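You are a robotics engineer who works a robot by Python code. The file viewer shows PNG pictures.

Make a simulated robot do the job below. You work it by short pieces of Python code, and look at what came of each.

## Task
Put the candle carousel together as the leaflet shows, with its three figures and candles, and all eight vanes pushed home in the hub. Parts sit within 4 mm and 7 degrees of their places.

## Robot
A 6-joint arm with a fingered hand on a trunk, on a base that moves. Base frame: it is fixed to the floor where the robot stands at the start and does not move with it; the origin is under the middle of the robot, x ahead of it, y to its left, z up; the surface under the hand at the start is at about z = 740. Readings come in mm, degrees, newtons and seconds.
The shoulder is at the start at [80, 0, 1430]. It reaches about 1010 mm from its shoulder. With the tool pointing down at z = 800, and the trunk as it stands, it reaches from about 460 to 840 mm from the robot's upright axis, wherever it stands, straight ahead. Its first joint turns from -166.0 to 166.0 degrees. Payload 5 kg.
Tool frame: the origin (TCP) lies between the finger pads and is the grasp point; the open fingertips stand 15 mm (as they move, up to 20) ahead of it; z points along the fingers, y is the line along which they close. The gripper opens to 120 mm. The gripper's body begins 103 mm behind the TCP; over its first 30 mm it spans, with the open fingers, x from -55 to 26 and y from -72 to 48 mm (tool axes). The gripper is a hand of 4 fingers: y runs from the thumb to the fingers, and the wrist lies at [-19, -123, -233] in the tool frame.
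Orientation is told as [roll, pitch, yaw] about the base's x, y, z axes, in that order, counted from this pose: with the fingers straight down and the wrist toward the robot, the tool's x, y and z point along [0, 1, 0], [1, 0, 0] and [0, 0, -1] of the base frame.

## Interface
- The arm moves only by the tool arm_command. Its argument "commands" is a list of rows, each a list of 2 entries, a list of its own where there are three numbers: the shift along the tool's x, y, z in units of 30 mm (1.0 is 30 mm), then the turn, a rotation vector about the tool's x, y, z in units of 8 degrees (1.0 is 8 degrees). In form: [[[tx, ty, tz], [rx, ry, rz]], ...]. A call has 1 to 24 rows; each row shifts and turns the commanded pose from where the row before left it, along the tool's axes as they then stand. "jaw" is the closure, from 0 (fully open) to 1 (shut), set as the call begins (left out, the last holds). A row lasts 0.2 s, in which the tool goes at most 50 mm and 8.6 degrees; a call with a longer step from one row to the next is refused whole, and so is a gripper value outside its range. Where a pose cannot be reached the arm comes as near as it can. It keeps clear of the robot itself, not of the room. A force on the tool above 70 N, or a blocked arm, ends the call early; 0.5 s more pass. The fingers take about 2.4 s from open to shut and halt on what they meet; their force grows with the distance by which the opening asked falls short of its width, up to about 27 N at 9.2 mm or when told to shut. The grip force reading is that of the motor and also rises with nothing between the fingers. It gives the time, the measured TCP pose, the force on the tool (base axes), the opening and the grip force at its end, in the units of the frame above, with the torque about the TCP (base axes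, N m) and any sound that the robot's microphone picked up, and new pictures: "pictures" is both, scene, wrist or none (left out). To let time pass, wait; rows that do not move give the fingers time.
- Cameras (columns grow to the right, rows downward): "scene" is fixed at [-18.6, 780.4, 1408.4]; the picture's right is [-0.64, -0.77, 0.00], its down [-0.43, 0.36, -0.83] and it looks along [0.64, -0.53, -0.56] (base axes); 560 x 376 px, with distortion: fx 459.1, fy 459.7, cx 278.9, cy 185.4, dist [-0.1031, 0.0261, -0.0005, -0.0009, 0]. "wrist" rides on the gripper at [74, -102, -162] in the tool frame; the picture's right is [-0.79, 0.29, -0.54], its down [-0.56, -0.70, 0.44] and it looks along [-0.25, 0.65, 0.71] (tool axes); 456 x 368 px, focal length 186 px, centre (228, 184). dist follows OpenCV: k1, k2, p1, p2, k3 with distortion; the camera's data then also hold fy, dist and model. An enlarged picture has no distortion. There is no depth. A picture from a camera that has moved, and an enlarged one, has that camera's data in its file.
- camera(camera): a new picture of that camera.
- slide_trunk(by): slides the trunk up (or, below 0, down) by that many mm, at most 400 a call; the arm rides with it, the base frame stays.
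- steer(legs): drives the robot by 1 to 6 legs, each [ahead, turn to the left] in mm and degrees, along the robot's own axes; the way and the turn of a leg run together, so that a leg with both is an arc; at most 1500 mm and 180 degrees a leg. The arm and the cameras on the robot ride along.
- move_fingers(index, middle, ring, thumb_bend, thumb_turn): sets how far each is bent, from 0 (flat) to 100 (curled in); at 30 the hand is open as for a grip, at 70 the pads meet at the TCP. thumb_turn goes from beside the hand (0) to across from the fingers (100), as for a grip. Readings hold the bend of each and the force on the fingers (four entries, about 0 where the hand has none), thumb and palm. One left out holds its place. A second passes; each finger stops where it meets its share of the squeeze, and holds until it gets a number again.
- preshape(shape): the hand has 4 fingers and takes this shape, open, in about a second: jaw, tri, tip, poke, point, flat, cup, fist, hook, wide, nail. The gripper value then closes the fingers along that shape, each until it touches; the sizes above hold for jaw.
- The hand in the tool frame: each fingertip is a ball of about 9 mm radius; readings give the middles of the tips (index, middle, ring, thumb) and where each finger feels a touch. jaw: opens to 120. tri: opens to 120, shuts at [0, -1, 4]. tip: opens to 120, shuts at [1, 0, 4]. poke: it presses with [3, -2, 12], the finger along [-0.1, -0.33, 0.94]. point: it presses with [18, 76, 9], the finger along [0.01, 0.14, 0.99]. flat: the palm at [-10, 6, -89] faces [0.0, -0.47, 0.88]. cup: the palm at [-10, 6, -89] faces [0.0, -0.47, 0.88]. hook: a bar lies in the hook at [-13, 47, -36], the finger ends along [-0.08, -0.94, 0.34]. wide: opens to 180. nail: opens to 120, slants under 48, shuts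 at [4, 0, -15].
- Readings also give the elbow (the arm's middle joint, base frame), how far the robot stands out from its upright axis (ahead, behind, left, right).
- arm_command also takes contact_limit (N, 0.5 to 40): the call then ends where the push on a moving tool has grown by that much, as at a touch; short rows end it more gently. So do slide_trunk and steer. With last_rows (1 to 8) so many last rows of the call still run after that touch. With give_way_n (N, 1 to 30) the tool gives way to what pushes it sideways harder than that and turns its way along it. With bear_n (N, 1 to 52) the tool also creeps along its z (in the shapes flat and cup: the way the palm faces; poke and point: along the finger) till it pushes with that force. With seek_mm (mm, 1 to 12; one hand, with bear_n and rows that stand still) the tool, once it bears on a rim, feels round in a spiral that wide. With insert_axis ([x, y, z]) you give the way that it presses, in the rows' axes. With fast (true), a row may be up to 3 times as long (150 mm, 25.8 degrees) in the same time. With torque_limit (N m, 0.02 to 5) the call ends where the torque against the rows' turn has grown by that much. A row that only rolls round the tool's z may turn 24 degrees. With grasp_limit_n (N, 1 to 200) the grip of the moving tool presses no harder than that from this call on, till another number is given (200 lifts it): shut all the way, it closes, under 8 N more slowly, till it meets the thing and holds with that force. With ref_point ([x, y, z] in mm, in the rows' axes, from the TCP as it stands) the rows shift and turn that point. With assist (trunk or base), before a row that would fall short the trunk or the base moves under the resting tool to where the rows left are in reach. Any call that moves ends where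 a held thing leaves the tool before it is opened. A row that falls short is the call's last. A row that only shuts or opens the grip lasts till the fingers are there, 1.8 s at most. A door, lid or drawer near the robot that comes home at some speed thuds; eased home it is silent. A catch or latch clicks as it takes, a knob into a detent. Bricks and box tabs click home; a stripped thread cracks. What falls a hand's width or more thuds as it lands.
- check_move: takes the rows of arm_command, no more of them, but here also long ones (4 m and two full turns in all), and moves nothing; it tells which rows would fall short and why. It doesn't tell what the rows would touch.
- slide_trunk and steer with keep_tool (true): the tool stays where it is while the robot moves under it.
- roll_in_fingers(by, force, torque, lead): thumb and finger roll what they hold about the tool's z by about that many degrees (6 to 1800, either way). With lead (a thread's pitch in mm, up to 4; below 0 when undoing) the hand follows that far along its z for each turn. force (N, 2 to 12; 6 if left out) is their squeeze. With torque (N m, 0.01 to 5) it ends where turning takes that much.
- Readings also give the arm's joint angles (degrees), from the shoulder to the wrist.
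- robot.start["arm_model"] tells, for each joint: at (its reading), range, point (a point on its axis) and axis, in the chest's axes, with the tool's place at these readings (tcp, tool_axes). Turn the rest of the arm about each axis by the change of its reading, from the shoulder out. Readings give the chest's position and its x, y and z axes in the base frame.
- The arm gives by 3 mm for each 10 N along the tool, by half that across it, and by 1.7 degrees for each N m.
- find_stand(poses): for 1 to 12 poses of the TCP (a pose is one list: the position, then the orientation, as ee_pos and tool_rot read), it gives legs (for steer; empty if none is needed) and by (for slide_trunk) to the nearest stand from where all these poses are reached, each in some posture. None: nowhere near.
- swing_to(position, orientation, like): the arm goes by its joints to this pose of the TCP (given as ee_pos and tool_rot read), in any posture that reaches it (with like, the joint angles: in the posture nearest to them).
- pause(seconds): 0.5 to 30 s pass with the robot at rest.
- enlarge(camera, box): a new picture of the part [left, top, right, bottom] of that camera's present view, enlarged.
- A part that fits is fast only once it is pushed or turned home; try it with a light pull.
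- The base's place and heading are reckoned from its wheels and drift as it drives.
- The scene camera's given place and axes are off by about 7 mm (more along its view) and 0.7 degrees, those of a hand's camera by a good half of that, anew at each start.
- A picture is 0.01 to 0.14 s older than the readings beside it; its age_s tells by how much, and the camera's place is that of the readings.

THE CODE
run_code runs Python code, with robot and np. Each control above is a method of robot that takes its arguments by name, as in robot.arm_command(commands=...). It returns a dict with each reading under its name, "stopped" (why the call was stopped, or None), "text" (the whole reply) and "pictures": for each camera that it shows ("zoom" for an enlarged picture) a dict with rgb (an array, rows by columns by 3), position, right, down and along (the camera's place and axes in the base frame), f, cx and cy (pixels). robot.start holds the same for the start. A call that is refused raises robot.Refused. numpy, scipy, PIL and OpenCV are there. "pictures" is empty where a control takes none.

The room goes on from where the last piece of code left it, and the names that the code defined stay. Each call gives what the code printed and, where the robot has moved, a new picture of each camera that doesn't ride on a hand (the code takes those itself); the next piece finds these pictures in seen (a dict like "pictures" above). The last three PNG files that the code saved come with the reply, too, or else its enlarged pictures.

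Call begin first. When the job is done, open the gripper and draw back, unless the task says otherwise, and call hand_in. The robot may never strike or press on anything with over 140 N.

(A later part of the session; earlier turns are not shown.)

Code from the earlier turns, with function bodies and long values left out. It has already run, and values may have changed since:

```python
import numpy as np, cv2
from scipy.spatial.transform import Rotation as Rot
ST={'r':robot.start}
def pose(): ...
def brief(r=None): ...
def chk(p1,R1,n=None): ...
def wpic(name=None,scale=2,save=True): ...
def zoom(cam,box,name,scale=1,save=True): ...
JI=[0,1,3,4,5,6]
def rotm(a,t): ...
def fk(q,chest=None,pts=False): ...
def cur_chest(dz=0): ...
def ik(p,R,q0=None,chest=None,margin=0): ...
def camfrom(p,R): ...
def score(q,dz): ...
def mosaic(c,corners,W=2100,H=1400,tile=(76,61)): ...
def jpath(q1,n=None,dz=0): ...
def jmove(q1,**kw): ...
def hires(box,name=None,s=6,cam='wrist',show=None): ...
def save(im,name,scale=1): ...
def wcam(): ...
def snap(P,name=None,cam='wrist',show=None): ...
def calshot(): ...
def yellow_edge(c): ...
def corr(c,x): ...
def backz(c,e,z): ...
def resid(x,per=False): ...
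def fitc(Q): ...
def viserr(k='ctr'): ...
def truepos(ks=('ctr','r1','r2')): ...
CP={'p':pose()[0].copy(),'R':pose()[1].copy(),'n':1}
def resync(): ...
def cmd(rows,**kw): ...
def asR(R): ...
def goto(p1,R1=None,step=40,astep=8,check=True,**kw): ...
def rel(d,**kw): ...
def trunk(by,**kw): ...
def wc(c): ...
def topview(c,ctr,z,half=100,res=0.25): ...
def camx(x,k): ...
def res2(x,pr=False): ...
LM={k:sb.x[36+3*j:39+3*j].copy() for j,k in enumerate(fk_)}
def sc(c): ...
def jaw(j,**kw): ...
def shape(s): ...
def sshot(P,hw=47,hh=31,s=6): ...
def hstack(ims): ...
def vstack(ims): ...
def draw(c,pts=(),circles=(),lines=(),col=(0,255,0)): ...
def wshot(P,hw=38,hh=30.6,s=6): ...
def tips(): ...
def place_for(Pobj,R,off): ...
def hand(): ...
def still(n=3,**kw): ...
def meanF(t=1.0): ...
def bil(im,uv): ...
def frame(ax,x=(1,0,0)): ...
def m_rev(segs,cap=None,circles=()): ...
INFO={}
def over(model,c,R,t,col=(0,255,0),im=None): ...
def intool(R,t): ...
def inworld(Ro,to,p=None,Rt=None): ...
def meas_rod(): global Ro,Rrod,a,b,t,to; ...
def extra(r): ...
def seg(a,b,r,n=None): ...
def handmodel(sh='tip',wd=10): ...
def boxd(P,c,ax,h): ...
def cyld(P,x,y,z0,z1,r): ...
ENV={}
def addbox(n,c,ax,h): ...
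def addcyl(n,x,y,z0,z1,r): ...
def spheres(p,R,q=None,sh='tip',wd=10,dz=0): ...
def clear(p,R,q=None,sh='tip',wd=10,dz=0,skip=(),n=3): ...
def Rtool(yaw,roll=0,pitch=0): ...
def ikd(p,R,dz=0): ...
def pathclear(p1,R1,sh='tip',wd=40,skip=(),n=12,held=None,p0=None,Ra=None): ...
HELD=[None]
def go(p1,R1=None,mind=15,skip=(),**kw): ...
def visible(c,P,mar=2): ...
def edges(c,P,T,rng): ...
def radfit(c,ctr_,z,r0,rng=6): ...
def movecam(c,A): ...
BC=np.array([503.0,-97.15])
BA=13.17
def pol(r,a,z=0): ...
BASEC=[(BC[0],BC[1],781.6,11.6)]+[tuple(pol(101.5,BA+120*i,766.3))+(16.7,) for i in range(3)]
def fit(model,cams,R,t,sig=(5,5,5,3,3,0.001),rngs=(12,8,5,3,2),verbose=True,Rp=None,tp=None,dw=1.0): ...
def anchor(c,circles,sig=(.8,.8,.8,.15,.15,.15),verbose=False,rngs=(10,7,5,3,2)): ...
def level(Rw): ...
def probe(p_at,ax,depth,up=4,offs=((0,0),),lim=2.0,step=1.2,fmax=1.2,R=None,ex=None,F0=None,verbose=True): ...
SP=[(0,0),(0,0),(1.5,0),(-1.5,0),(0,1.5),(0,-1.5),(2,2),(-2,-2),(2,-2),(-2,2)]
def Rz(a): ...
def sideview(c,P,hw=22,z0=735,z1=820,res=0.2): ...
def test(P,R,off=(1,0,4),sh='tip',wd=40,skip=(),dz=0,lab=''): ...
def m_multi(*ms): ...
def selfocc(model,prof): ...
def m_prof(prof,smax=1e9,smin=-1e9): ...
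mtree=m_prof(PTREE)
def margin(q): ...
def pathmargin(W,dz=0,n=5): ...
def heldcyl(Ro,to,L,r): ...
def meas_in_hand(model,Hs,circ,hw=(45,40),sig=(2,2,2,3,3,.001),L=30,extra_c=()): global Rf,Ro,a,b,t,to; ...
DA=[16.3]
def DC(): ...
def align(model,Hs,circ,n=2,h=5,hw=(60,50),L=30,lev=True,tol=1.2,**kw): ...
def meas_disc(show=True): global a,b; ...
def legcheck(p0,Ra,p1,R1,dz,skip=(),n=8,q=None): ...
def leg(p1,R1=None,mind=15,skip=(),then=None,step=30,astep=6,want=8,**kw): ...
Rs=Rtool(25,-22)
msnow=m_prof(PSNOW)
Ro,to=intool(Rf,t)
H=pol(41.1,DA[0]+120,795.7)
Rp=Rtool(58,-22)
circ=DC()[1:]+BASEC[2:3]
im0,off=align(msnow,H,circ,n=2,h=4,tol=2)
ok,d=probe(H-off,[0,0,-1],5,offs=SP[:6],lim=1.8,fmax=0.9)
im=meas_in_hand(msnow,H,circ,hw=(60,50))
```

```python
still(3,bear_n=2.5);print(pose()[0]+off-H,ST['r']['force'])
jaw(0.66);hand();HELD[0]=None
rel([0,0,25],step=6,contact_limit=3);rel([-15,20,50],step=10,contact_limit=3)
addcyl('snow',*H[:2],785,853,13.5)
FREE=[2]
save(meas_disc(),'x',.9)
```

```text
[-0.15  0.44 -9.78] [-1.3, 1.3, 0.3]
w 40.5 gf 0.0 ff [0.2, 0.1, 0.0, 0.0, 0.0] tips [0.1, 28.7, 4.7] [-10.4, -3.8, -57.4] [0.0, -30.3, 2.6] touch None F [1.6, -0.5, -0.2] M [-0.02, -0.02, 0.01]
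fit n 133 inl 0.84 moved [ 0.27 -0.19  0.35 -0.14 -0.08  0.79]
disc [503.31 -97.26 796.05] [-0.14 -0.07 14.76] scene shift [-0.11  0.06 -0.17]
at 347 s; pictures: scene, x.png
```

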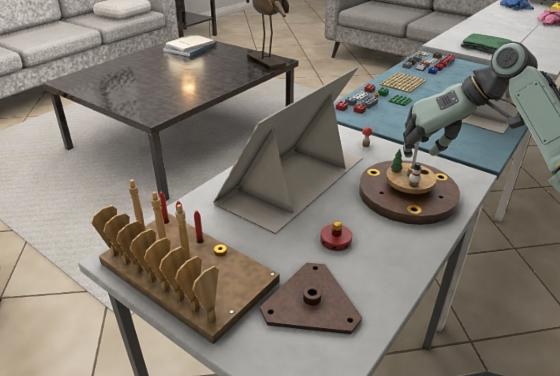

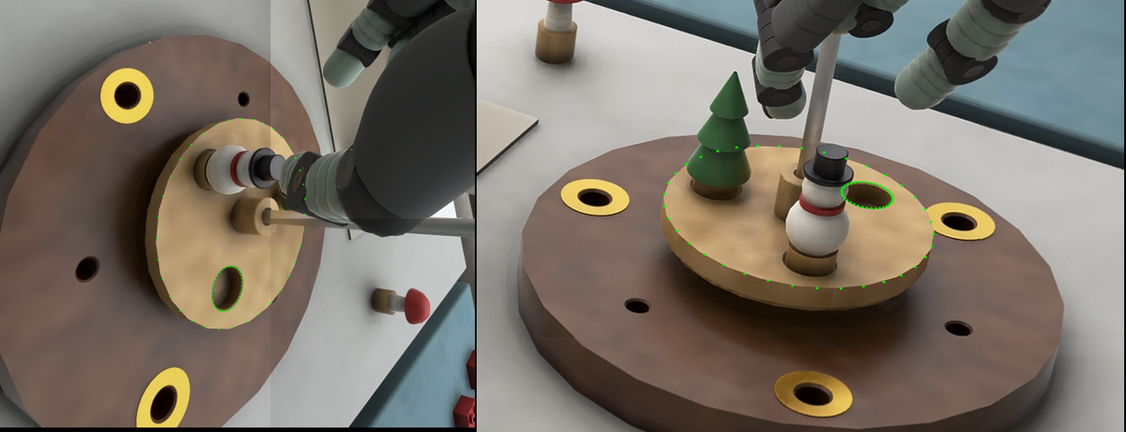

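```python
leg([450,-10,1050],Rtool(45,-15),mind=10)
leg([560,-150,1060],Rtool(0,10))
Rm=Rtool(-5,15);Pm=np.r_[LM['mush'][:2],782]
leg([660,-230,980],Rm)
leg(place_for(Pm+[-5,-10,60],Rm,[1,0,4]),Rm,then=(place_for(Pm,Rm,[1,0,4]),Rm));brief()
PMUSH=[(0,10.9),(18,10.9),(18,8),(39,6.4),(39,15.4),(43,15.2),(49,13),(54,9.5),(57,5)]
mmush=m_prof(PMUSH)
t=np.r_[Pm[:2],740.];a=wshot(t+[0,0,30]);b=sshot(t+[0,0,50],28,31)
Rf,t=fit(mmush,[a,b],np.eye(3),t,sig=(4,4,1,.01,.01,.001),rngs=(14,8,5,3,2),dw=.5);print(t)
save(hstack([over(mmush,a,Rf,t),over(mmush,b,Rf,t)]),'x')
```

```text
trunk 35 chest 1440.7
trunk 35 chest 1474.2
trunk -70 chest 1405.5
t 358.0 pos [740.1, -222.2, 844.6] rot [15.1, 0.3, -4.9] F [0.5, -0.8, -0.1] M [0.01, 0.01, 0.01] w 40.5 gf 0.1 stop None snd None
fit n 191 inl 0.75 moved [-1.34  3.27  1.54 -0.    0.    0.  ]
[ 743.48 -208.09  741.54]
at 358 s; pictures: scene, x.png
```

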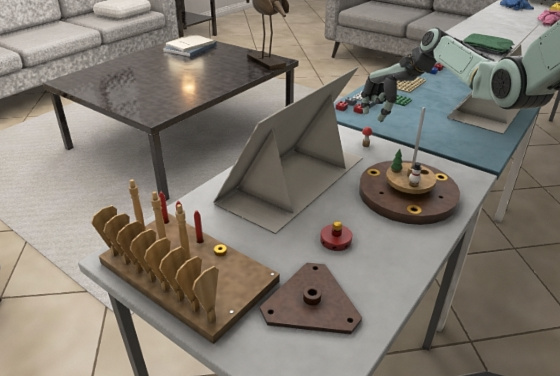

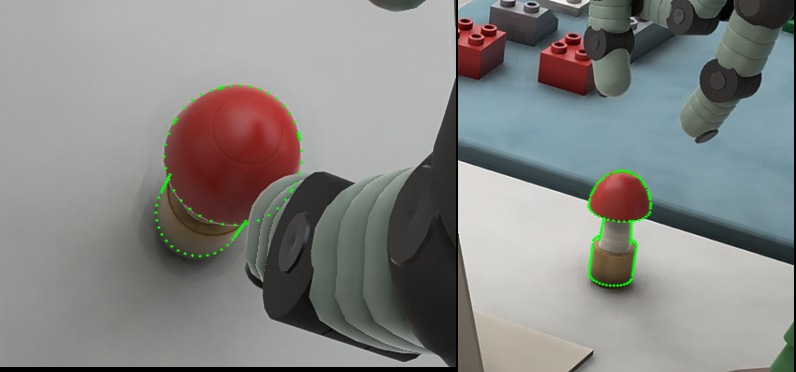

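```python
xy=t[:2].copy();jaw(0.56);del ENV['mush']
leg(place_for(np.r_[xy,830],Rm,[1,0,4]),Rm)
leg(place_for(np.r_[xy,780],Rm,[1,-0.5,4]),Rm,step=5,want=2,contact_limit=2.5);brief()
jaw(0.66);hand()
jaw(1,grasp_limit_n=7);still(3);hand()
b0=sshot(np.r_[xy,790],25,31)
rel([0,0,25],step=5);print(meanF(1));hand()
Rf=np.eye(3);t=np.r_[xy,765];Ro,to=intool(Rf,t)
im=meas_in_hand(mmush,t,None,hw=(38,30),sig=(3,3,3,5,5,.001))
save(hstack([b0['rgb'],im]),'x')
```

```text
t 361.7 pos [744.7, -210.2, 784.1] rot [14.8, -0.2, -4.9] F [-0.2, -0.1, 0.8] M [0.02, -0.01, 0.0] w 51.9 gf 0.1 stop None snd None
w 41.8 gf 0.1 ff [0.0, 0.0, 0.1, 0.1, 0.0] tips [1.4, 27.8, 3.4] [-10.9, -3.9, -56.0] [0.6, -29.4, 2.9] touch None F [-0.3, 0.3, 1.0] M [0.02, -0.01, 0.03]
w 19.5 gf 7.3 ff [3.4, 0.0, 0.1, 0.0, 3.4] tips [1.3, 14.9, 5.1] [-11.3, -2.9, -69.6] [-0.3, -14.3, 2.1] touch [[2.3, 12.5, -2.3], None, None, [1.1, -10.9, -3.8]] F [-0.3, -0.6, -0.1] M [0.03, 0.02, 0.03]
[0.01 0.01 0.14]
w 18.8 gf 7.2 ff [4.1, 0.0, 0.0, 0.0, 4.3] tips [1.6, 14.9, 4.2] [-11.3, -2.9, -69.6] [-0.3, -14.3, 2.1] touch [[2.0, 12.0, -2.8], None, None, [0.0, -9.4, -5.1]] F [-0.2, 0.5, -0.6] M [0.0, -0.01, -0.01]
part-target [ 0.44 -4.6  -4.02] lean [0.12 3.8 ] inl 0.65 off [ -0.36  -2.38 -47.47] camshift None
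at 368 s; pictures: scene, x.png
```

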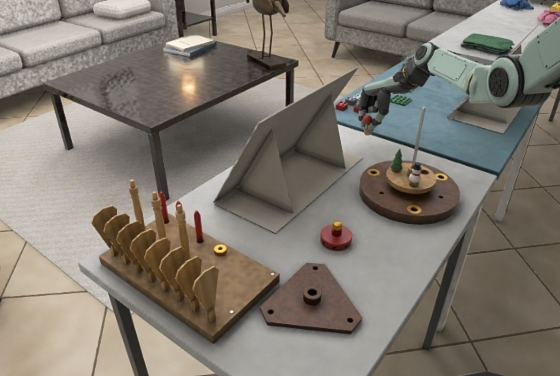

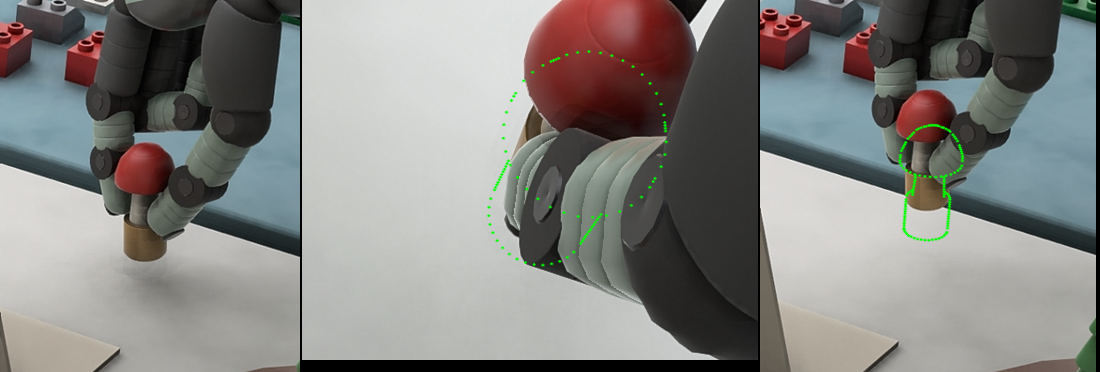

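```python
Rf=np.eye(3);t=np.r_[xy,780];Ro,to=intool(Rf,t)
im=meas_in_hand(mmush,t,None,hw=(45,45),sig=(3,3,3,5,5,.001));print(to,pose()[0],t,tips())
save(im,'x',1.2)
```

```text
part-target [ 1.39 -3.8  -0.26] lean [4.05 5.81] inl 0.77 off [  0.59  -1.57 -28.7 ] camshift None
[-7.87 -0.34 26.01] [ 745.2 -210.9  806.9] [ 744.87 -211.89  779.74] [[ 760.28 -209.6   803.3 ]
 [ 739.59 -239.11  871.34]
 [ 735.63 -262.57  872.66]
 [ 730.98 -209.41  804.74]]
at 368 s; pictures: x.png
```

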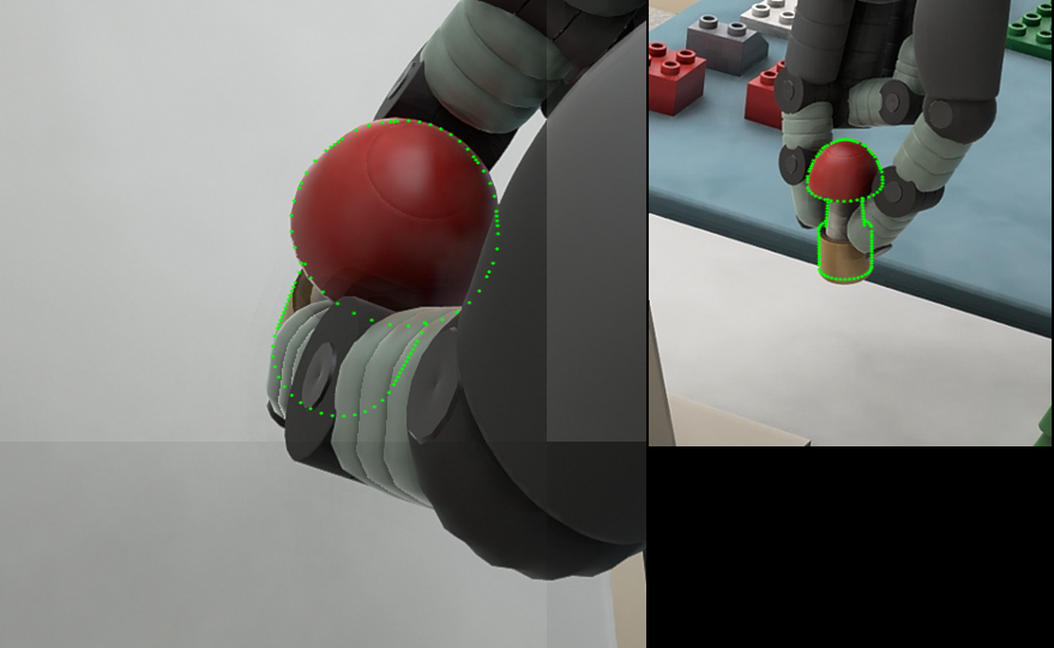

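```python
HELD[0]=heldcyl(Ro,to,57,15)
H=pol(41.1,DA[0]+240,795.7)
Rp=Rot.from_rotvec(np.radians([5,-2.5,0])).as_matrix()@Rm;Rp=Rz(-6)@Rp
leg(CP['p']+[-20,-30,100])
leg(H+[15,-45,80]-Rp@to,Rp,then=(H-Rp@to,Rp),mind=10)
leg(H+[0,-3,30]-Rp@to,Rp,mind=6,step=12,want=2,contact_limit=3)
leg(H+[0,0,12]-Rp@to,Rp,mind=4,step=8,want=2,contact_limit=3);brief();print(ST['r']['joint angles']);hand()
circ=DC()[2:]+BASEC[1:]
im=meas_in_hand(mmush,H,circ,hw=(70,60));save(im,'x',.9)
```

```text
t 375.3 pos [490.5, -138.0, 834.1] rot [20.1, -1.9, -11.2] F [-0.6, -0.1, -0.3] M [-0.03, -0.01, -0.01] w 18.7 gf 7.3 stop None snd None
[38.4, -5.7, 0.0, 109.8, 33.1, -76.2, -20.6]
w 18.7 gf 7.3 ff [4.5, 0.0, 0.0, 0.0, 4.7] tips [1.6, 14.9, 4.2] [-11.3, -2.9, -69.6] [0.4, -14.6, 2.1] touch [[2.2, 10.9, -1.9], None, None, [1.6, -10.6, -3.5]] F [-0.6, -0.1, -0.3] M [-0.03, -0.01, -0.01]
part-target [-1.12  0.73 12.37] lean [1.29 0.67] inl 0.70 off [ -0.1    2.15 -26.67] camshift [-0.13 -0.24 -0.14]
at 375 s; pictures: scene, x.png
```

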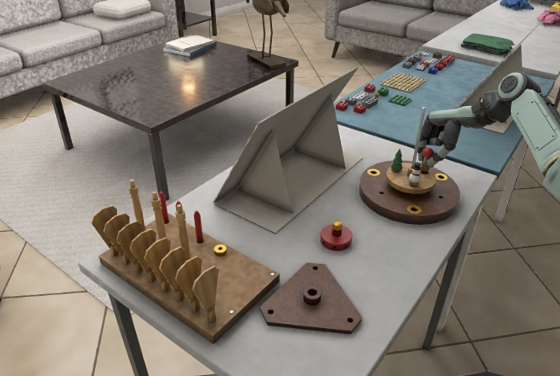

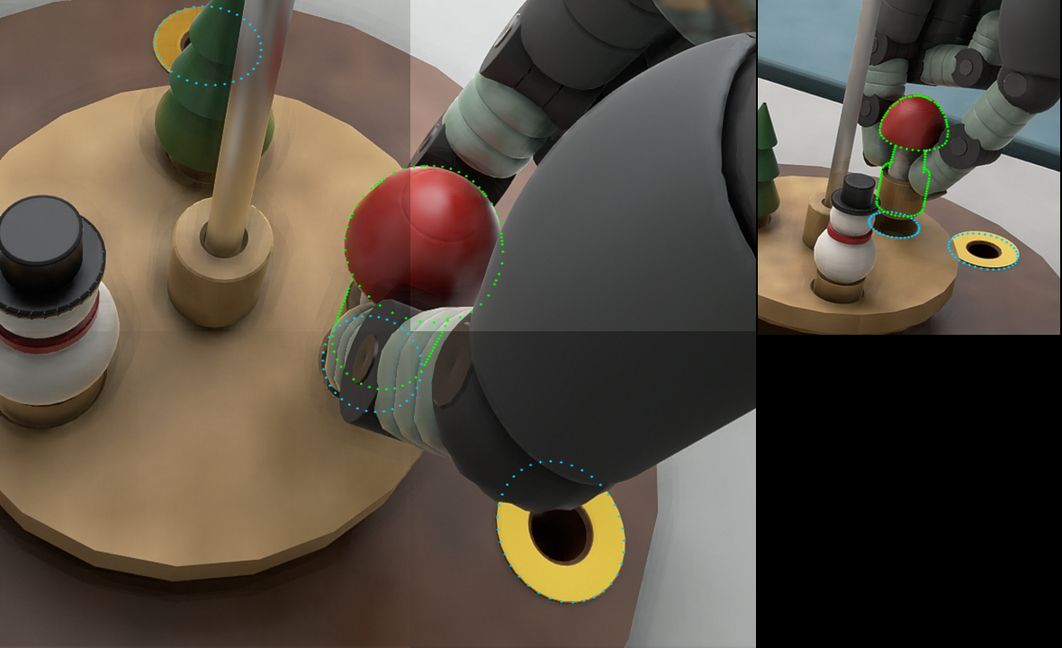

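```python
im0,off=align(mmush,H,circ,n=1,h=6,tol=2.5,hw=(70,60));print(off)
ok,d=probe(H-off,[0,0,-1],5,offs=[(0,0),(0,0),(1.6,0),(-1.6,0),(3,0),(-3,0)],ex=[0.5,-0.86,0],lim=1.8,fmax=0.9);print(ok,d);hand()
if ok:
    r=rel([0,0,-8],step=1.2,contact_limit=2);print(r['stopped'] is not None,pose()[0]+off-H,meanF(1));hand()
im=meas_in_hand(mmush,H,circ,hw=(70,60));save(im,'x',.7)
```

```text
part-target [-1.29  0.77 12.37] lean [1.54 0.62] inl 0.69 off [ -0.28   2.18 -26.68] camshift [-0.12 -0.23 -0.14]
part-target [-0.52  1.44  6.61] lean [0.7  0.82] inl 0.68 off [ -0.82   3.41 -26.1 ] camshift [-0.57 -0.17 -0.32]
[ -0.55   2.8  -26.39]
 try 0 (0, 0) stop False depth 5.8 F [-0.22  0.32 -0.05]
True [ 0. -0.  0.]
w 18.2 gf 6.9 ff [4.6, 0.0, 0.0, 0.0, 4.8] tips [2.2, 13.8, 3.8] [-11.3, -2.9, -69.6] [-0.3, -14.6, 2.3] touch [[2.4, 11.6, -1.6], None, None, [1.1, -10.2, -4.3]] F [-1.1, -0.4, -0.4] M [0.0, 0.0, -0.04]
True [ 0.65  0.   -8.19] [ 0.01 -0.09  1.32]
w 14.7 gf 3.6 ff [2.1, 0.0, 0.0, 0.1, 2.5] tips [2.4, 15.1, 3.5] [-10.2, -3.6, -63.9] [0.0, -16.3, 2.9] touch [[2.7, 11.3, -0.9], None, None, [-0.5, -12.0, -1.5]] F [-0.4, 0.6, 1.0] M [0.03, 0.01, 0.0]
part-target [ 0.63 -0.5  -7.95] lean [ 0.04 -1.  ] inl 0.80 off [ -0.57   2.3  -26.15] camshift [-0.62  0.02 -0.47]
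at 383 s; pictures: scene, x.png
```

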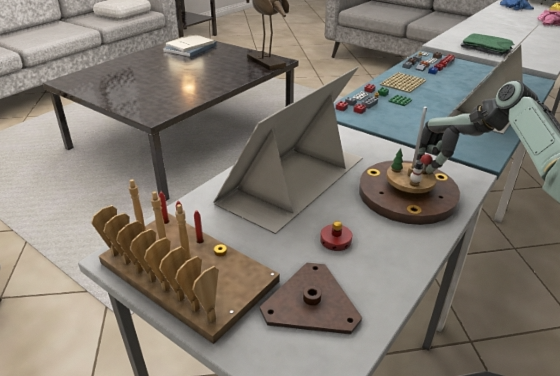

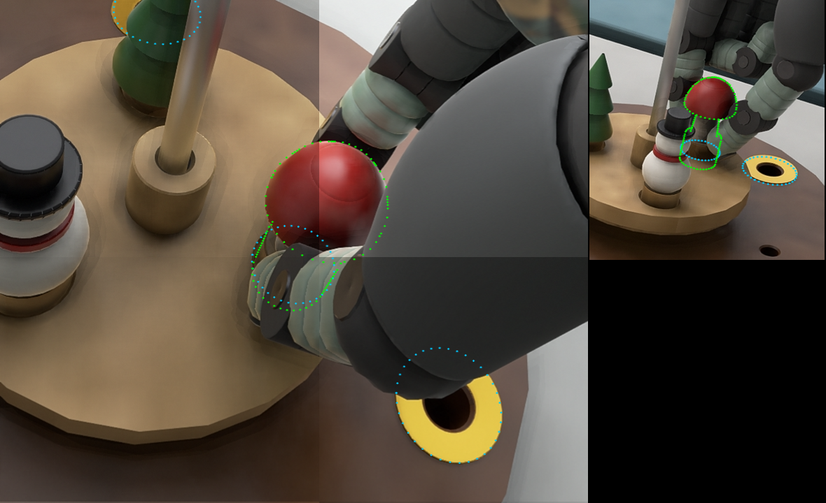

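```python
jaw(0.58);hand();HELD[0]=None
rel([0,0,45],step=6,contact_limit=3);rel([0,-30,50],step=10,contact_limit=3)
addcyl('mush',*H[:2],785,843,15.5)
tk=np.r_[BC,795.7]
a=anchor(wshot(tk+[0,0,15],75,70,s=6),BASEC[1:]);b=anchor(sshot(tk+[0,0,15],47,31,s=6),BASEC[1:],sig=(.3,.3,.3,1e-4,1e-4,1e-4))
ia,ib=a['rgb'].copy(),b['rgb'].copy()
for i,m in enumerate([mtree,msnow,mmush]):
    Rf,t=fit(m,[a,b],np.eye(3),pol(41.1,DA[0]+120*i,785.7),sig=(2,2,2,2,2,.001),rngs=(8,5,3,2),dw=.5,verbose=False)
    d=t[:2]-BC;print(i,'r %.1f ang %.1f z %.1f'%(np.hypot(*d),np.degrees(np.arctan2(d[1],d[0]))%120,t[2]),Rf[:2,2]*57.3,INFO['inl'])
    over(m,a,Rf,t,im=ia);over(m,b,Rf,t,im=ib)
save(hstack([cv2.resize(ia,None,fx=.6,fy=.6,interpolation=cv2.INTER_AREA),b['rgb']]),'x')
```

```text
w 50.6 gf 0.2 ff [0.1, 0.0, 0.0, 0.1, 0.1] tips [0.3, 34.0, 5.2] [-11.7, -5.4, -55.8] [-0.1, -35.1, 4.2] touch None F [0.0, 0.3, 0.0] M [0.01, 0.0, 0.03]
0 r 41.1 ang 15.5 z 786.6 [-0.05  0.2 ] 0.6730038022813688
1 r 40.5 ang 16.1 z 788.2 [ 0.11 -0.03] 0.7777777777777778
2 r 41.6 ang 16.5 z 788.6 [0.29 0.25] 0.7513227513227513
at 390 s; pictures: scene, x.png
```

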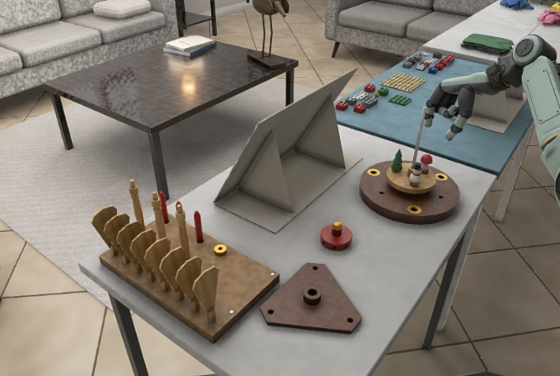

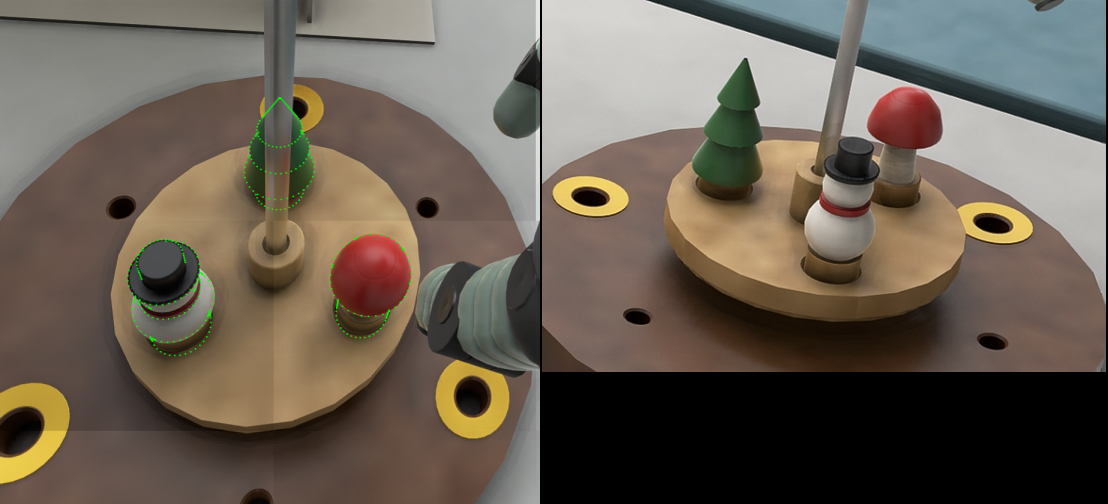

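```python
DA[0]=16.0
PH=[pol(83.5,BA+60+120*i,766.) for i in range(3)];print(PH)
def bestyaw(P,yaws,roll=0,pitch=0,wd=35,skip=(),dzs=(-200,-100,0,80),off=(1,0,4),sh='tip'):
    out=[]
    for yaw in yaws:
        R=Rtool(yaw,roll,pitch);p=place_for(P,R,off);bb=None
        for dz in dzs:
            q,e=ikd(p,R,dz);m=margin(q)-e;c=clear(p,R,q,sh,wd,dz,skip,n=1)[0];s=min(m,20)+min(c[0],25)
            if bb is None or s>bb[0]:bb=(s,yaw,dz,round(m),c)
        out.append(bb[1:])
    return out
print(ST['r']['chest position'])
for i in range(3): print('hole',i,bestyaw(PH[i]+[0,0,124],(-70,-40,-15,10,35,60),5,4))
for k in('P1','P2','P3'): print(k,bestyaw(LM[k]-[0,0,21],(15,35,55),5,4,skip=[k],dzs=(-300,-200,-100,0)))
save(sideview(cs1b,LM['P1'],z0=755,z1=915,res=.3),'x')
```

```text
[array([527.18, -17.23, 766.  ]), array([ 421.7 , -116.17,  766.  ]), array([ 560.13, -158.05,  766.  ])]
[0.2, -0.1, 1406.2]
hole 0 [(-70, 80, 14, (18, 'rod')), (-40, -100, 13, (7, 'rod')), (-15, -100, 11, (17, 'rod')), (10, -100, 15, (25, 'rod')), (35, 0, 18, (19, 'rod')), (60, 80, 19, (16, 'rod'))]
hole 1 [(-70, -100, 4, (54, 'snow')), (-40, -100, -4, (46, 'rod')), (-15, -100, 1, (30, 'rod')), (10, -100, 8, (24, 'rod')), (35, 80, 10, (30, 'rod')), (60, 80, 5, (12, 'rod'))]
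hole 2 [(-70, 0, 20, (18, 'rod')), (-40, -100, 20, (16, 'rod')), (-15, -100, 22, (30, 'rod')), (10, 0, 22, (47, 'mush')), (35, 80, 27, (53, 'mush')), (60, 80, 15, (44, 'tree'))]
P1 [(15, -200, 24, (14, 'P2')), (35, -200, 26, (18, 'P2')), (55, -200, 26, (13, 'vanes'))]
P2 [(15, -300, 23, (9, 'P1')), (35, -300, 25, (15, 'P1')), (55, -300, 25, (13, 'vanes'))]
P3 [(15, -300, 30, (9, 'P2')), (35, -300, 28, (17, 'P2')), (55, -300, 19, (25, 'board'))]
at 390 s; pictures: x.png
```

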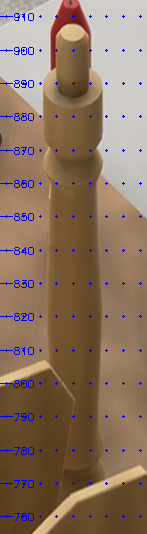

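```python
PPIL=[(0,4),(1,5),(14,5),(14,8.9),(28,8.9),(34,6.8),(39,8.8),(44,7),(79.5,8.6),(115,7),(120,8.8),(125,6.8),(131,8.9),(145,8.9),(145,5),(158,5),(159,4)]
mpil=m_prof(PPIL)
def to_rack(Pg,Rg,h=60,off=(1,0,4),skip=()):
    p=CP['p']
    if p[2]<1030 and p[1]<150: leg([p[0],p[1],1040],mind=8)
    leg([520,250,1050],Rz(0)@Rg)
    hi=place_for([Pg[0],Pg[1],0],Rg,off);hi[2]=1030
    leg(hi+[-20,0,0],Rg)
    leg(place_for(Pg+[0,0,h],Rg,off),Rg,then=(place_for(Pg,Rg,off),Rg),mind=6,skip=skip)
def locate(model,t,L,sig=(3,3,1.5,.7,.7,.001),hw=(45,40)):
    global a,b
    a=wshot(t+[0,0,L*.75],*hw);b=sshot(t+[0,0,L*.6],25,max(31,L*.25))
    Rf,t1=fit(model,[a,b],np.eye(3),t,sig=sig,rngs=(10,8,5,3,2),dw=.5,verbose=False)
    Rw,tw=fit(model,[a],Rf,t1,sig=(2,2,1,.1,.1,.001),rngs=(8,5,3,2),dw=.5,verbose=False)
    print('both',t1,Rf[:2,2]*57.3,'wrist',tw,'inl %.2f'%INFO['inl'])
    return Rw,tw,hstack([over(model,a,Rw,tw),over(model,b,Rf,t1)])
jaw(0.68)
Rg=Rtool(35,5,4);Pg=LM['P1']-[0,0,21]
to_rack(Pg,Rg,skip=['P1']);brief()
Rf,t,im=locate(mpil,np.r_[LM['P1'][:2],746],159);save(im,'x')
```

```text
trunk 35 chest 1439.5
t 400.5 pos [616.9, 472.5, 950.0] rot [5.0, -4.0, 35.3] F [0.8, 0.4, -0.3] M [-0.01, -0.01, 0.01] w 40.9 gf 0.1 stop None snd None
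both [619.64 476.   745.87] [-0.14  0.41] wrist [619.53 475.99 747.1 ] inl 0.81
at 400 s; pictures: scene, x.png
```

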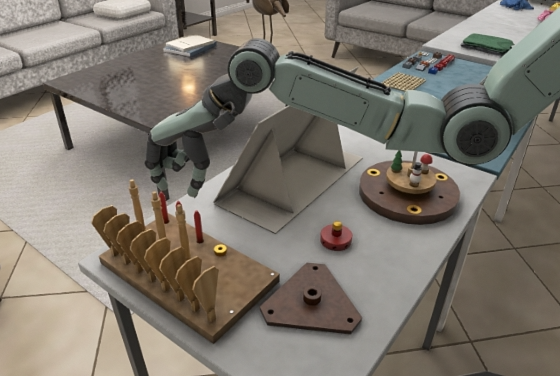

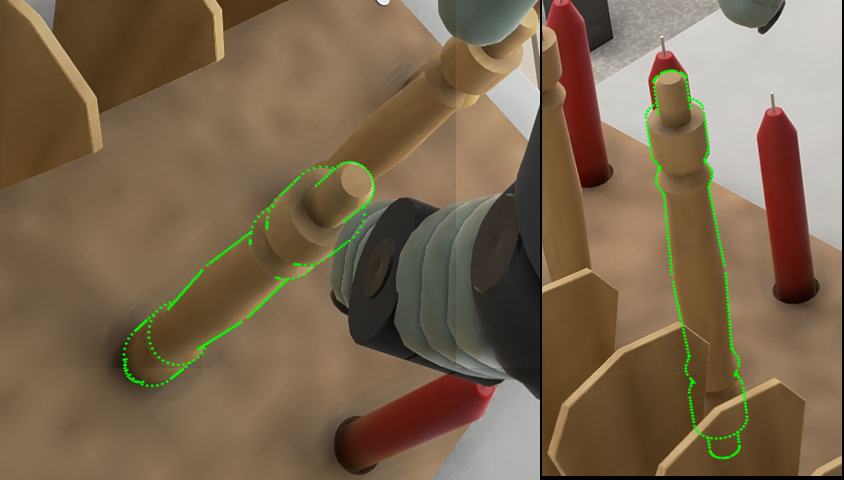

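```python
def grab(Pg,Rg,name,j0=0.76,force=10,lift=35,off=(1,-0.7,4),mind=4):
    ENV.pop(name,None)
    leg(place_for(Pg,Rg,off),Rg,step=5,want=2,mind=mind,contact_limit=2.5)
    if ST['r']['stopped']:
        F=meanF(.8);print('stopped on the way down',pose()[0],F);hand()
        if np.linalg.norm(F)>1: raise RuntimeError('touch')
        goto(place_for(Pg,Rg,off),Rg,step=3,contact_limit=3)
    jaw(j0);jaw(1,grasp_limit_n=force);still(3);hand()
    p0=pose()[0]
    r=rel([0,0,lift],step=4,contact_limit=8);print('lift',r['stopped'] is not None,meanF(1));hand()
    return pose()[0]-p0
g=t+Rf[:,2]*138;g[2]=884
d=grab(g,Rg,'P1',lift=45)
Ro,to=intool(np.eye(3),np.r_[t[:2],746]+d)
im=meas_in_hand(mpil,np.r_[t[:2],760],None,hw=(45,40),sig=(3,3,2,3,3,.001),L=60);save(im,'x')
```

```text
w 13.5 gf 10.2 ff [8.5, 0.1, 0.0, 0.0, 8.8] tips [1.9, 13.4, 4.9] [-10.6, -3.6, -68.9] [0.3, -16.6, 2.6] touch [[1.0, 7.6, 3.7], None, None, [-1.1, -9.6, 3.7]] F [0.1, -0.7, -0.5] M [0.02, 0.02, 0.02]
lift False [0.18 0.28 0.13]
w 14.2 gf 9.7 ff [8.9, 0.0, 0.0, 0.1, 8.7] tips [1.9, 13.4, 4.9] [-11.2, -2.0, -69.7] [-0.1, -16.9, 3.4] touch [[1.1, 8.1, 4.2], None, None, [-1.0, -9.7, 4.2]] F [0.2, -0.4, 0.9] M [0.02, 0.0, 0.01]
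part-target [ 2.26  1.6  30.94] lean [-0.37  0.06] inl 0.70 off [   1.49    0.98 -141.74] camshift None
at 411 s; pictures: scene, x.png
```

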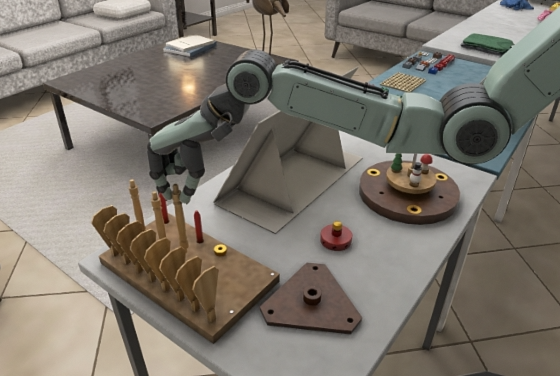

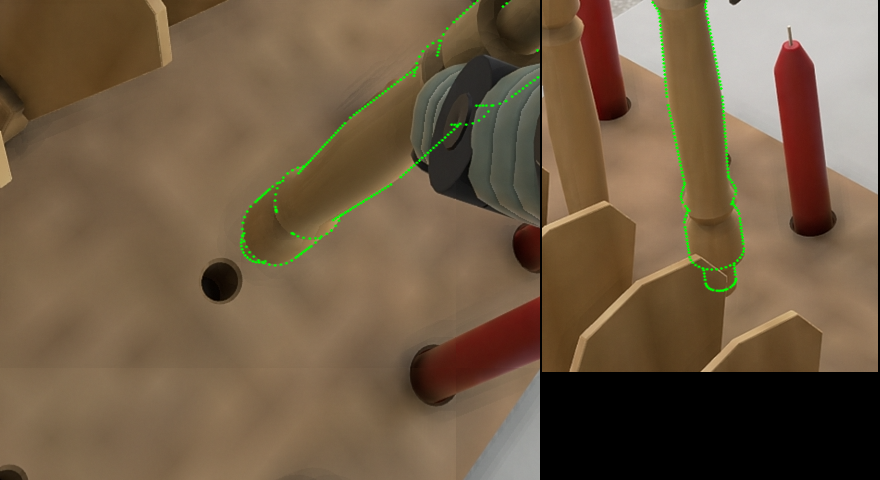

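```python
HELD[0]=heldcyl(Ro,to,159,9)
leg(CP['p']+[-10,-5,100],mind=8,step=20)
leg([480,250,1020],Rg,step=25);meanF(1)
Rf,t=inworld(Ro,to)
b=sshot(t+[0,0,80],25,55);a=wshot(t+[0,0,50],45,40)
mtop=m_prof(PPIL,smin=60)
Rf,t=fit(mpil,[a,b],Rf,t,sig=(3,3,2,3,3,.001),dw=.5);print(t,Rf[:2,2]*57.3)
save(hstack([sideview(b,t,z0=t[2]-12,z1=t[2]+90),sideview(b,t+Rf[:,2]*130,z0=t[2]+70,z1=t[2]+172),over(mpil,b,Rf,t),over(mpil,a,Rf,t)]),'x')
```

```text
fit n 401 inl 0.75 moved [ 0.42  0.09 -1.54 -0.15  0.37 -0.  ]
[481.49 248.53 878.01] [-0.03  0.08]
at 416 s; pictures: scene, x.png
```

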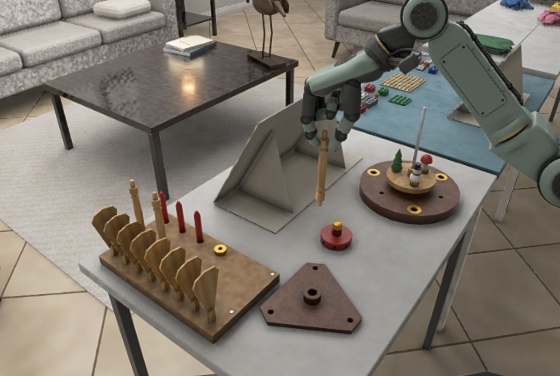

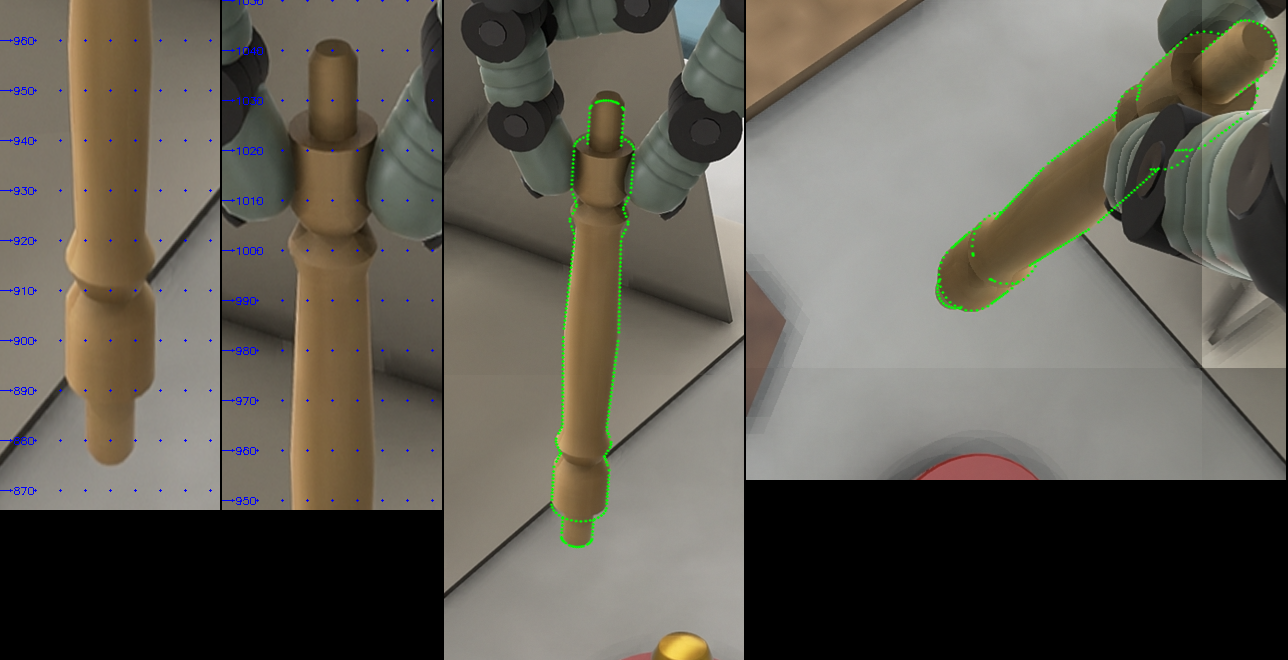

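```python
PPIL=[(0,3.7),(2,4.9),(16,4.9),(16,8.9),(30,8.9),(35,6.5),(39.5,8.8),(45,7),(81.5,8.4),(118,7),(123.5,8.8),(128,6.5),(133,8.9),(147,8.9),(147,4.9),(161,4.9),(163,3.7)]
mpil=m_prof(PPIL)
Rf,t=fit(mpil,[a,b],Rf,t-[0,0,.7],sig=(3,3,2,3,3,.001),dw=.5);Ro,to=intool(Rf,t);print(to)
HELD[0]=heldcyl(Ro,to,163,9)
def PC(ii=(0,1,2)): return [tuple(PH[i])+(6.0,) for i in ii]
print('hole radii',radfit(c1cb,PH[0],766,6,4),radfit(c1cb,PH[1],766,6,4),'cup',radfit(c1cb,BASEC[1],766,8.3,3))
H=PH[2];Rp=Rz(-10)@Rg
leg([560,50,1060],Rp)
leg([605,-110,1050],Rp)
leg(H+[15,-15,100]-Rp@to,Rp,then=(H-Rp@to,Rp),mind=10)
leg(H+[0,0,14]-Rp@to,Rp,mind=5,step=15,contact_limit=3);meanF(1)
def meas_in_hand(model,Hs,circ,hw=(45,40),sig=(2,2,2,3,3,.001),L=30,extra_c=(),scene=True,shh=31):
    global a,b,Ro,to,Rf,t
    Rf,t=inworld(Ro,to)
    a=wshot((t+Hs)/2+Rf[:,2]*L*.5,*hw);b=sshot(t+Rf[:,2]*L*.7,28,shh)
    if circ is not None:
        a=anchor(a,circ);A=a['A'];Rf,t=A[0].T@Rf,A[0].T@(t-A[1])+A[2]
    Rf,t=fit(model,[a,b] if scene else [a],Rf,t,sig=sig,verbose=False,rngs=(10,8,5,3,2),dw=.5)
    A=a.get('A');Ro,to=intool(Rf,t) if A is None else intool(A[0]@Rf,A[0]@(t-A[2])+A[1])
    print('part-target',t-Hs,'lean',Rf[:2,2]*57.3,'inl %.2f'%INFO['inl'],'off',t-CP['p'],'camshift',a.get('shift'))
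    cs=[(c_[:3],c_[3]) for c_ in list(circ or [])+list(extra_c)]
    return hstack([over(model,c,Rf,t,im=draw(c,circles=cs,col=(0,200,255))) for c in(a,b)])
im=meas_in_hand(mpil,H,PC([2])+BASEC[1:],hw=(70,55),L=90,shh=45);save(im,'x',.9)
```

```text
fit n 415 inl 0.85 moved [ 0.26 -0.07  0.21 -0.05 -0.18 -0.  ]
[-13.95  -8.51 142.97]
hole radii [527.09 -17.38   6.2 ] [ 422.21 -116.48    5.57] cup [601.99 -74.27   8.34]
part-target [-2.08  2.14 15.87] lean [0.15 0.02] inl 0.84 off [   0.12    1.63 -142.14] camshift [-0.62  0.15 -0.3 ]
at 426 s; pictures: scene, x.png
```

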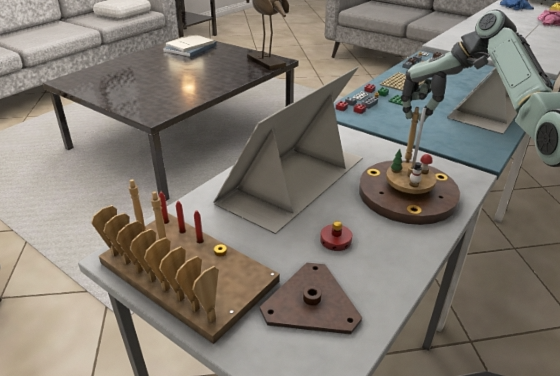

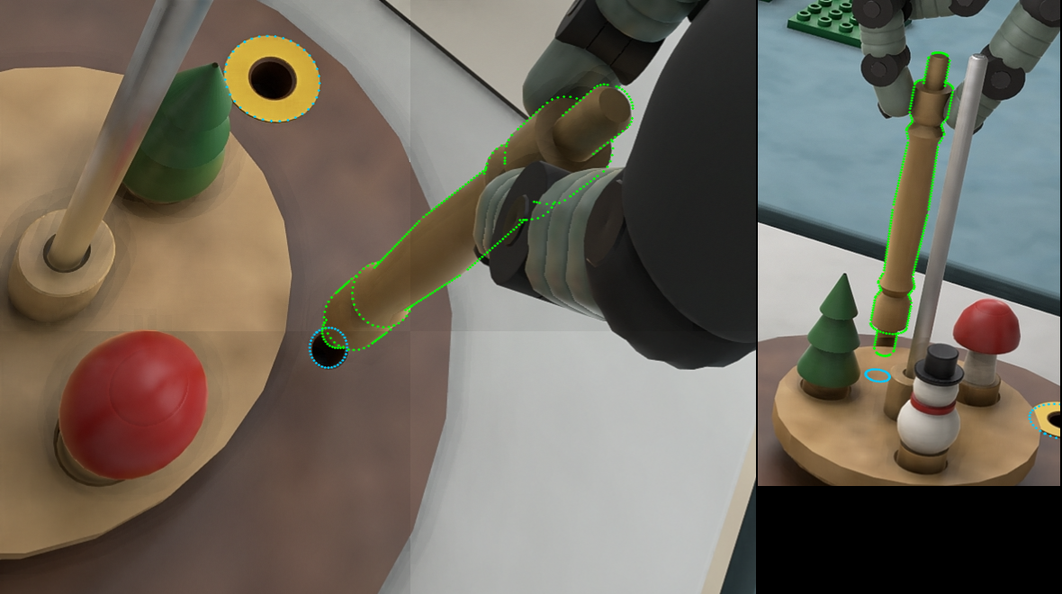

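```python
circ=PC([2])+BASEC[1:]
im0,off=align(mpil,H,circ,n=2,h=4,tol=1.0,hw=(70,55),L=90,shh=45);print(off)
ok,d=probe(H-off,[0,0,-1],5,offs=SP[:6],lim=1.8,fmax=0.9);print(ok,d);hand()
if ok:
    r=rel([0,0,-14],step=1.2,contact_limit=3);print(r['stopped'] is not None,pose()[0]+off-H,meanF(1));hand()
im=meas_in_hand(mpil,H,circ,hw=(70,55),L=90,shh=45);save(im,'x',.7)
```

```text
part-target [-2.03  2.13 15.63] lean [0.1  0.03] inl 0.85 off [   0.18    1.61 -142.38] camshift [-0.65  0.15 -0.3 ]
part-target [-0.06 -0.22  4.65] lean [0.13 0.01] inl 0.87 off [  -0.06    1.56 -142.98] camshift [-0.31  1.15  0.09]
part-target [-0.32 -0.19  3.63] lean [ 0.37 -0.11] inl 0.86 off [  -0.27    1.4  -143.05] camshift [-0.16  1.31  0.22]
[  -0.05    1.53 -142.8 ]
 try 0 (0, 0) stop False depth 4.5 F [-0.03 -0.16 -0.27]
True [0. 0. 0.]
w 13.7 gf 9.3 ff [8.6, 0.0, 0.1, 0.0, 8.5] tips [1.9, 13.4, 4.9] [-11.2, -2.0, -69.7] [-0.9, -16.8, 3.4] touch [[1.4, 7.5, 4.0], None, None, [-0.8, -8.4, 4.4]] F [-1.0, -0.2, -1.0] M [-0.04, 0.04, 0.01]
False [  1.02  -0.53 -16.2 ] [-0.11  0.13  2.87]
w 13.7 gf 10.5 ff [9.1, 0.0, 0.0, 0.1, 9.1] tips [1.9, 13.4, 4.9] [-11.2, -2.0, -69.7] [-0.9, -16.8, 3.4] touch [[1.4, 7.7, 3.9], None, None, [-1.0, -9.1, 4.5]] F [-0.5, 0.2, 3.2] M [-0.01, -0.01, 0.0]
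part-target [  1.01  -0.04 -17.08] lean [-0.13 -0.  ] inl 0.84 off [   0.76    1.62 -141.19] camshift [-0.58  0.14 -0.39]
at 436 s; pictures: scene, x.png
```

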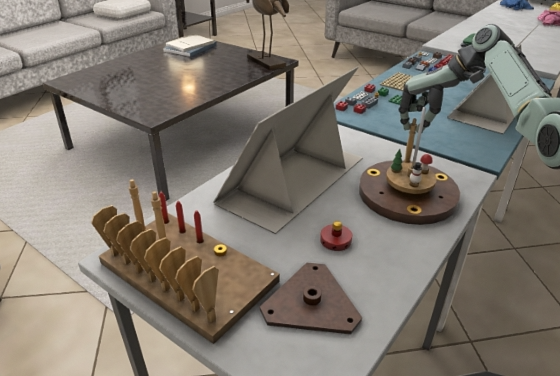

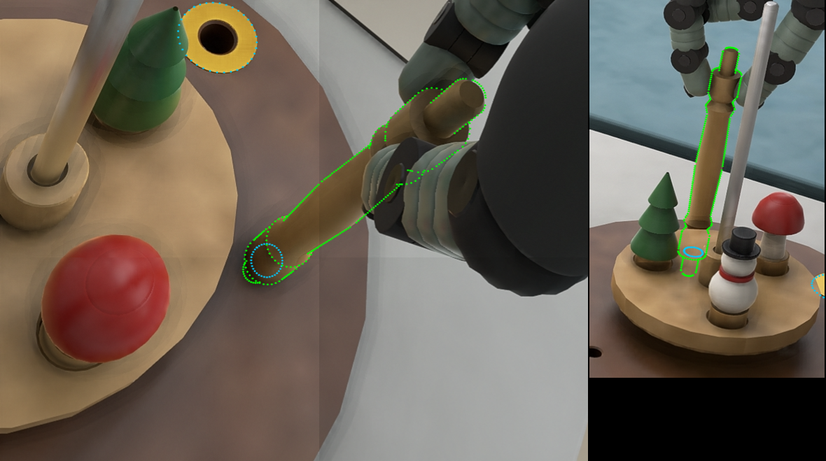

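```python
def release(j,up=45,press=7):
    if press: still(3,bear_n=press);print('pressed',pose()[0]+off-H,ST['r']['force']);still(2,bear_n=1)
    jaw(j);HELD[0]=None
    r=rel([0,0,up],step=7,contact_limit=3)
    if r['stopped']: print('stopped on rising');hand()
release(0.68)
addcyl('p2',*H[:2],766,913,9)
def get_pillar(k,Rg):
    global Ro,to
    Pg=LM[k]-[0,0,21];to_rack(Pg,Rg,skip=[k])
    Rf,t,im=locate(mpil,np.r_[LM[k][:2],743],163)
    if INFO['inl']<0.55 or np.linalg.norm((t+Rf[:,2]*162-LM[k])[:2])>3: save(im,'x');raise RuntimeError('poor fit')
    g=t+Rf[:,2]*141;g[2]=884
    d=grab(g,Rg,k,lift=45)
    Ro,to=intool(np.eye(3),np.r_[t[:2],743]+d)
    im2=meas_in_hand(mpil,np.r_[t[:2],760],None,hw=(45,40),sig=(3,3,2,3,3,.001),L=90,shh=40)
    HELD[0]=heldcyl(Ro,to,163,9)
    return hstack([im,im2])
leg(CP['p']+[20,0,90],mind=10)
save(get_pillar('P2',Rg),'x',.7)
```

```text
pressed [  2.12  -1.13 -17.3 ] [-0.3, 0.6, 5.8]
both [687.7  492.16 742.92] [-0.8   0.46] wrist [688.77 492.52 744.99] inl 0.86
w 13.9 gf 9.8 ff [8.2, 0.0, 0.0, 0.0, 8.2] tips [2.2, 14.0, 5.0] [-11.5, -3.0, -67.1] [-0.3, -17.3, 2.7] touch [[-0.3, 7.0, 4.4], None, None, [-0.2, -9.9, 3.7]] F [0.9, -0.3, 0.8] M [-0.01, -0.03, -0.04]
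lift False [ 0.06 -0.15 -0.39]
w 14.8 gf 10.4 ff [8.5, 0.0, 0.0, 0.0, 8.7] tips [2.2, 14.0, 5.0] [-10.8, -2.4, -69.5] [0.6, -17.3, 3.0] touch [[1.5, 7.6, 3.0], None, None, [-0.4, -9.5, 3.6]] F [-0.2, -0.5, -1.2] M [0.02, -0.01, -0.04]
part-target [-3.86 -1.89 27.89] lean [0.6  1.18] inl 0.79 off [  -3.31   -1.83 -144.92] camshift None
at 460 s; pictures: scene, x.png
```

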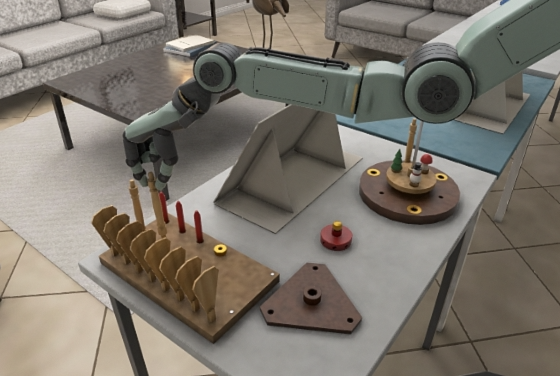

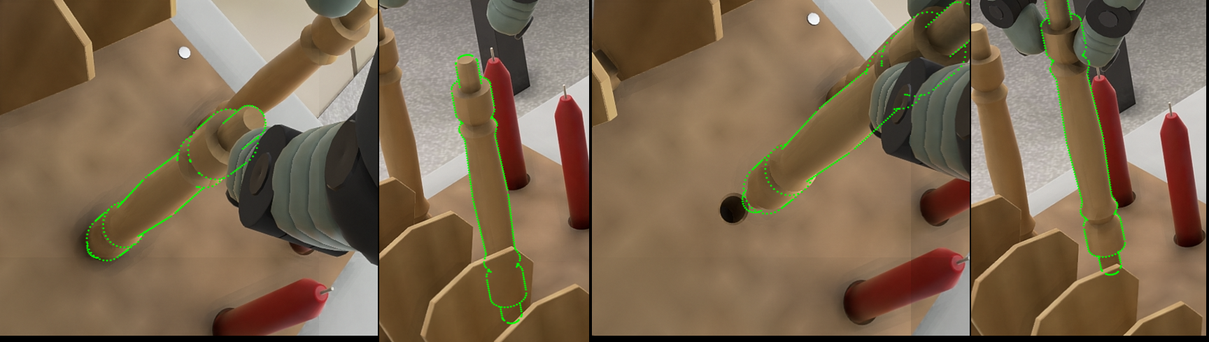

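```python
def put_peg(model,H,Rp,circ,full,L,via=(),shh=45,hw=(70,55),mind=5):
    global off,im
    for v in via: leg(v,Rp,mind=10)
    leg(H+[0,0,60]-Rp@to,Rp,then=(H-Rp@to,Rp),mind=mind)
    leg(H+[0,0,16]-Rp@to,Rp,mind=mind,step=15,want=2,contact_limit=3);meanF(1)
    im=meas_in_hand(model,H,circ,hw=hw,L=L,shh=shh,sig=(3,3,2,3,3,.001))
    if INFO['inl']<0.55: save(im,'x');raise RuntimeError('poor fit')
    im0,off=align(model,H,circ,n=2,h=4,tol=1.0,hw=hw,L=L,shh=shh)
    ok,d=probe(H-off,[0,0,-1],5,offs=SP[:6],lim=1.8,fmax=0.9)
    if ok:
        r=rel([0,0,-(full-2.5)],step=1.2,contact_limit=3);print(r['stopped'] is not None,pose()[0]+off-H,meanF(1));hand()
    im=meas_in_hand(model,H,circ,hw=hw,L=L,shh=shh);save(im,'x',.7)
    return ok
leg(CP['p']+[-10,-5,100],mind=8,step=20)
leg([480,250,1020],Rg,step=25)
H=PH[1];Rp=Rz(-5)@Rg
put_peg(mpil,H,Rp,PC([1])+BASEC[1:],16,90,via=[[430,20,975],[405,-105,970]])
```

```text
trunk -35 chest 1404.7
trunk 35 chest 1437.4
trunk 35 chest 1471.3
part-target [ 3.78  1.23 17.29] lean [ 0.35 -0.09] inl 0.80 off [  -0.76    1.98 -142.41] camshift [-0.57  0.02 -0.47]
part-target [ 3.77  1.24 17.31] lean [ 0.35 -0.09] inl 0.80 off [  -0.77    1.99 -142.38] camshift [-0.56  0.04 -0.47]
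part-target [ 0.97 -0.6   6.11] lean [ 0.4  -0.12] inl 0.82 off [  -0.08    1.4  -141.72] camshift [0.55 0.79 0.17]
part-target [ 0.05 -0.11  4.86] lean [ 0.45 -0.16] inl 0.83 off [  -0.57    1.57 -141.26] camshift [0.29 0.74 0.  ]
 try 0 (0, 0) stop False depth 1.4 F [-0.13 -0.37 -0.08]
False [  1.13  -1.67 -16.19] [0.08 0.44 2.42]
w 15.9 gf 9.8 ff [8.8, 0.0, 0.0, 0.1, 8.6] tips [2.8, 13.2, 3.9] [-10.8, -2.4, -69.5] [1.6, -17.9, 2.8] touch [[0.4, 8.6, 3.6], None, None, [0.4, -10.0, 3.3]] F [-1.1, 0.3, 2.6] M [-0.01, 0.03, 0.0]
part-target [ -0.64  -0.24 -16.2 ] lean [ 0.45 -0.28] inl 0.83 off [  -1.3     1.81 -140.31] camshift [ 0.24  0.06 -0.21]
at 485 s; pictures: scene, x.png
```

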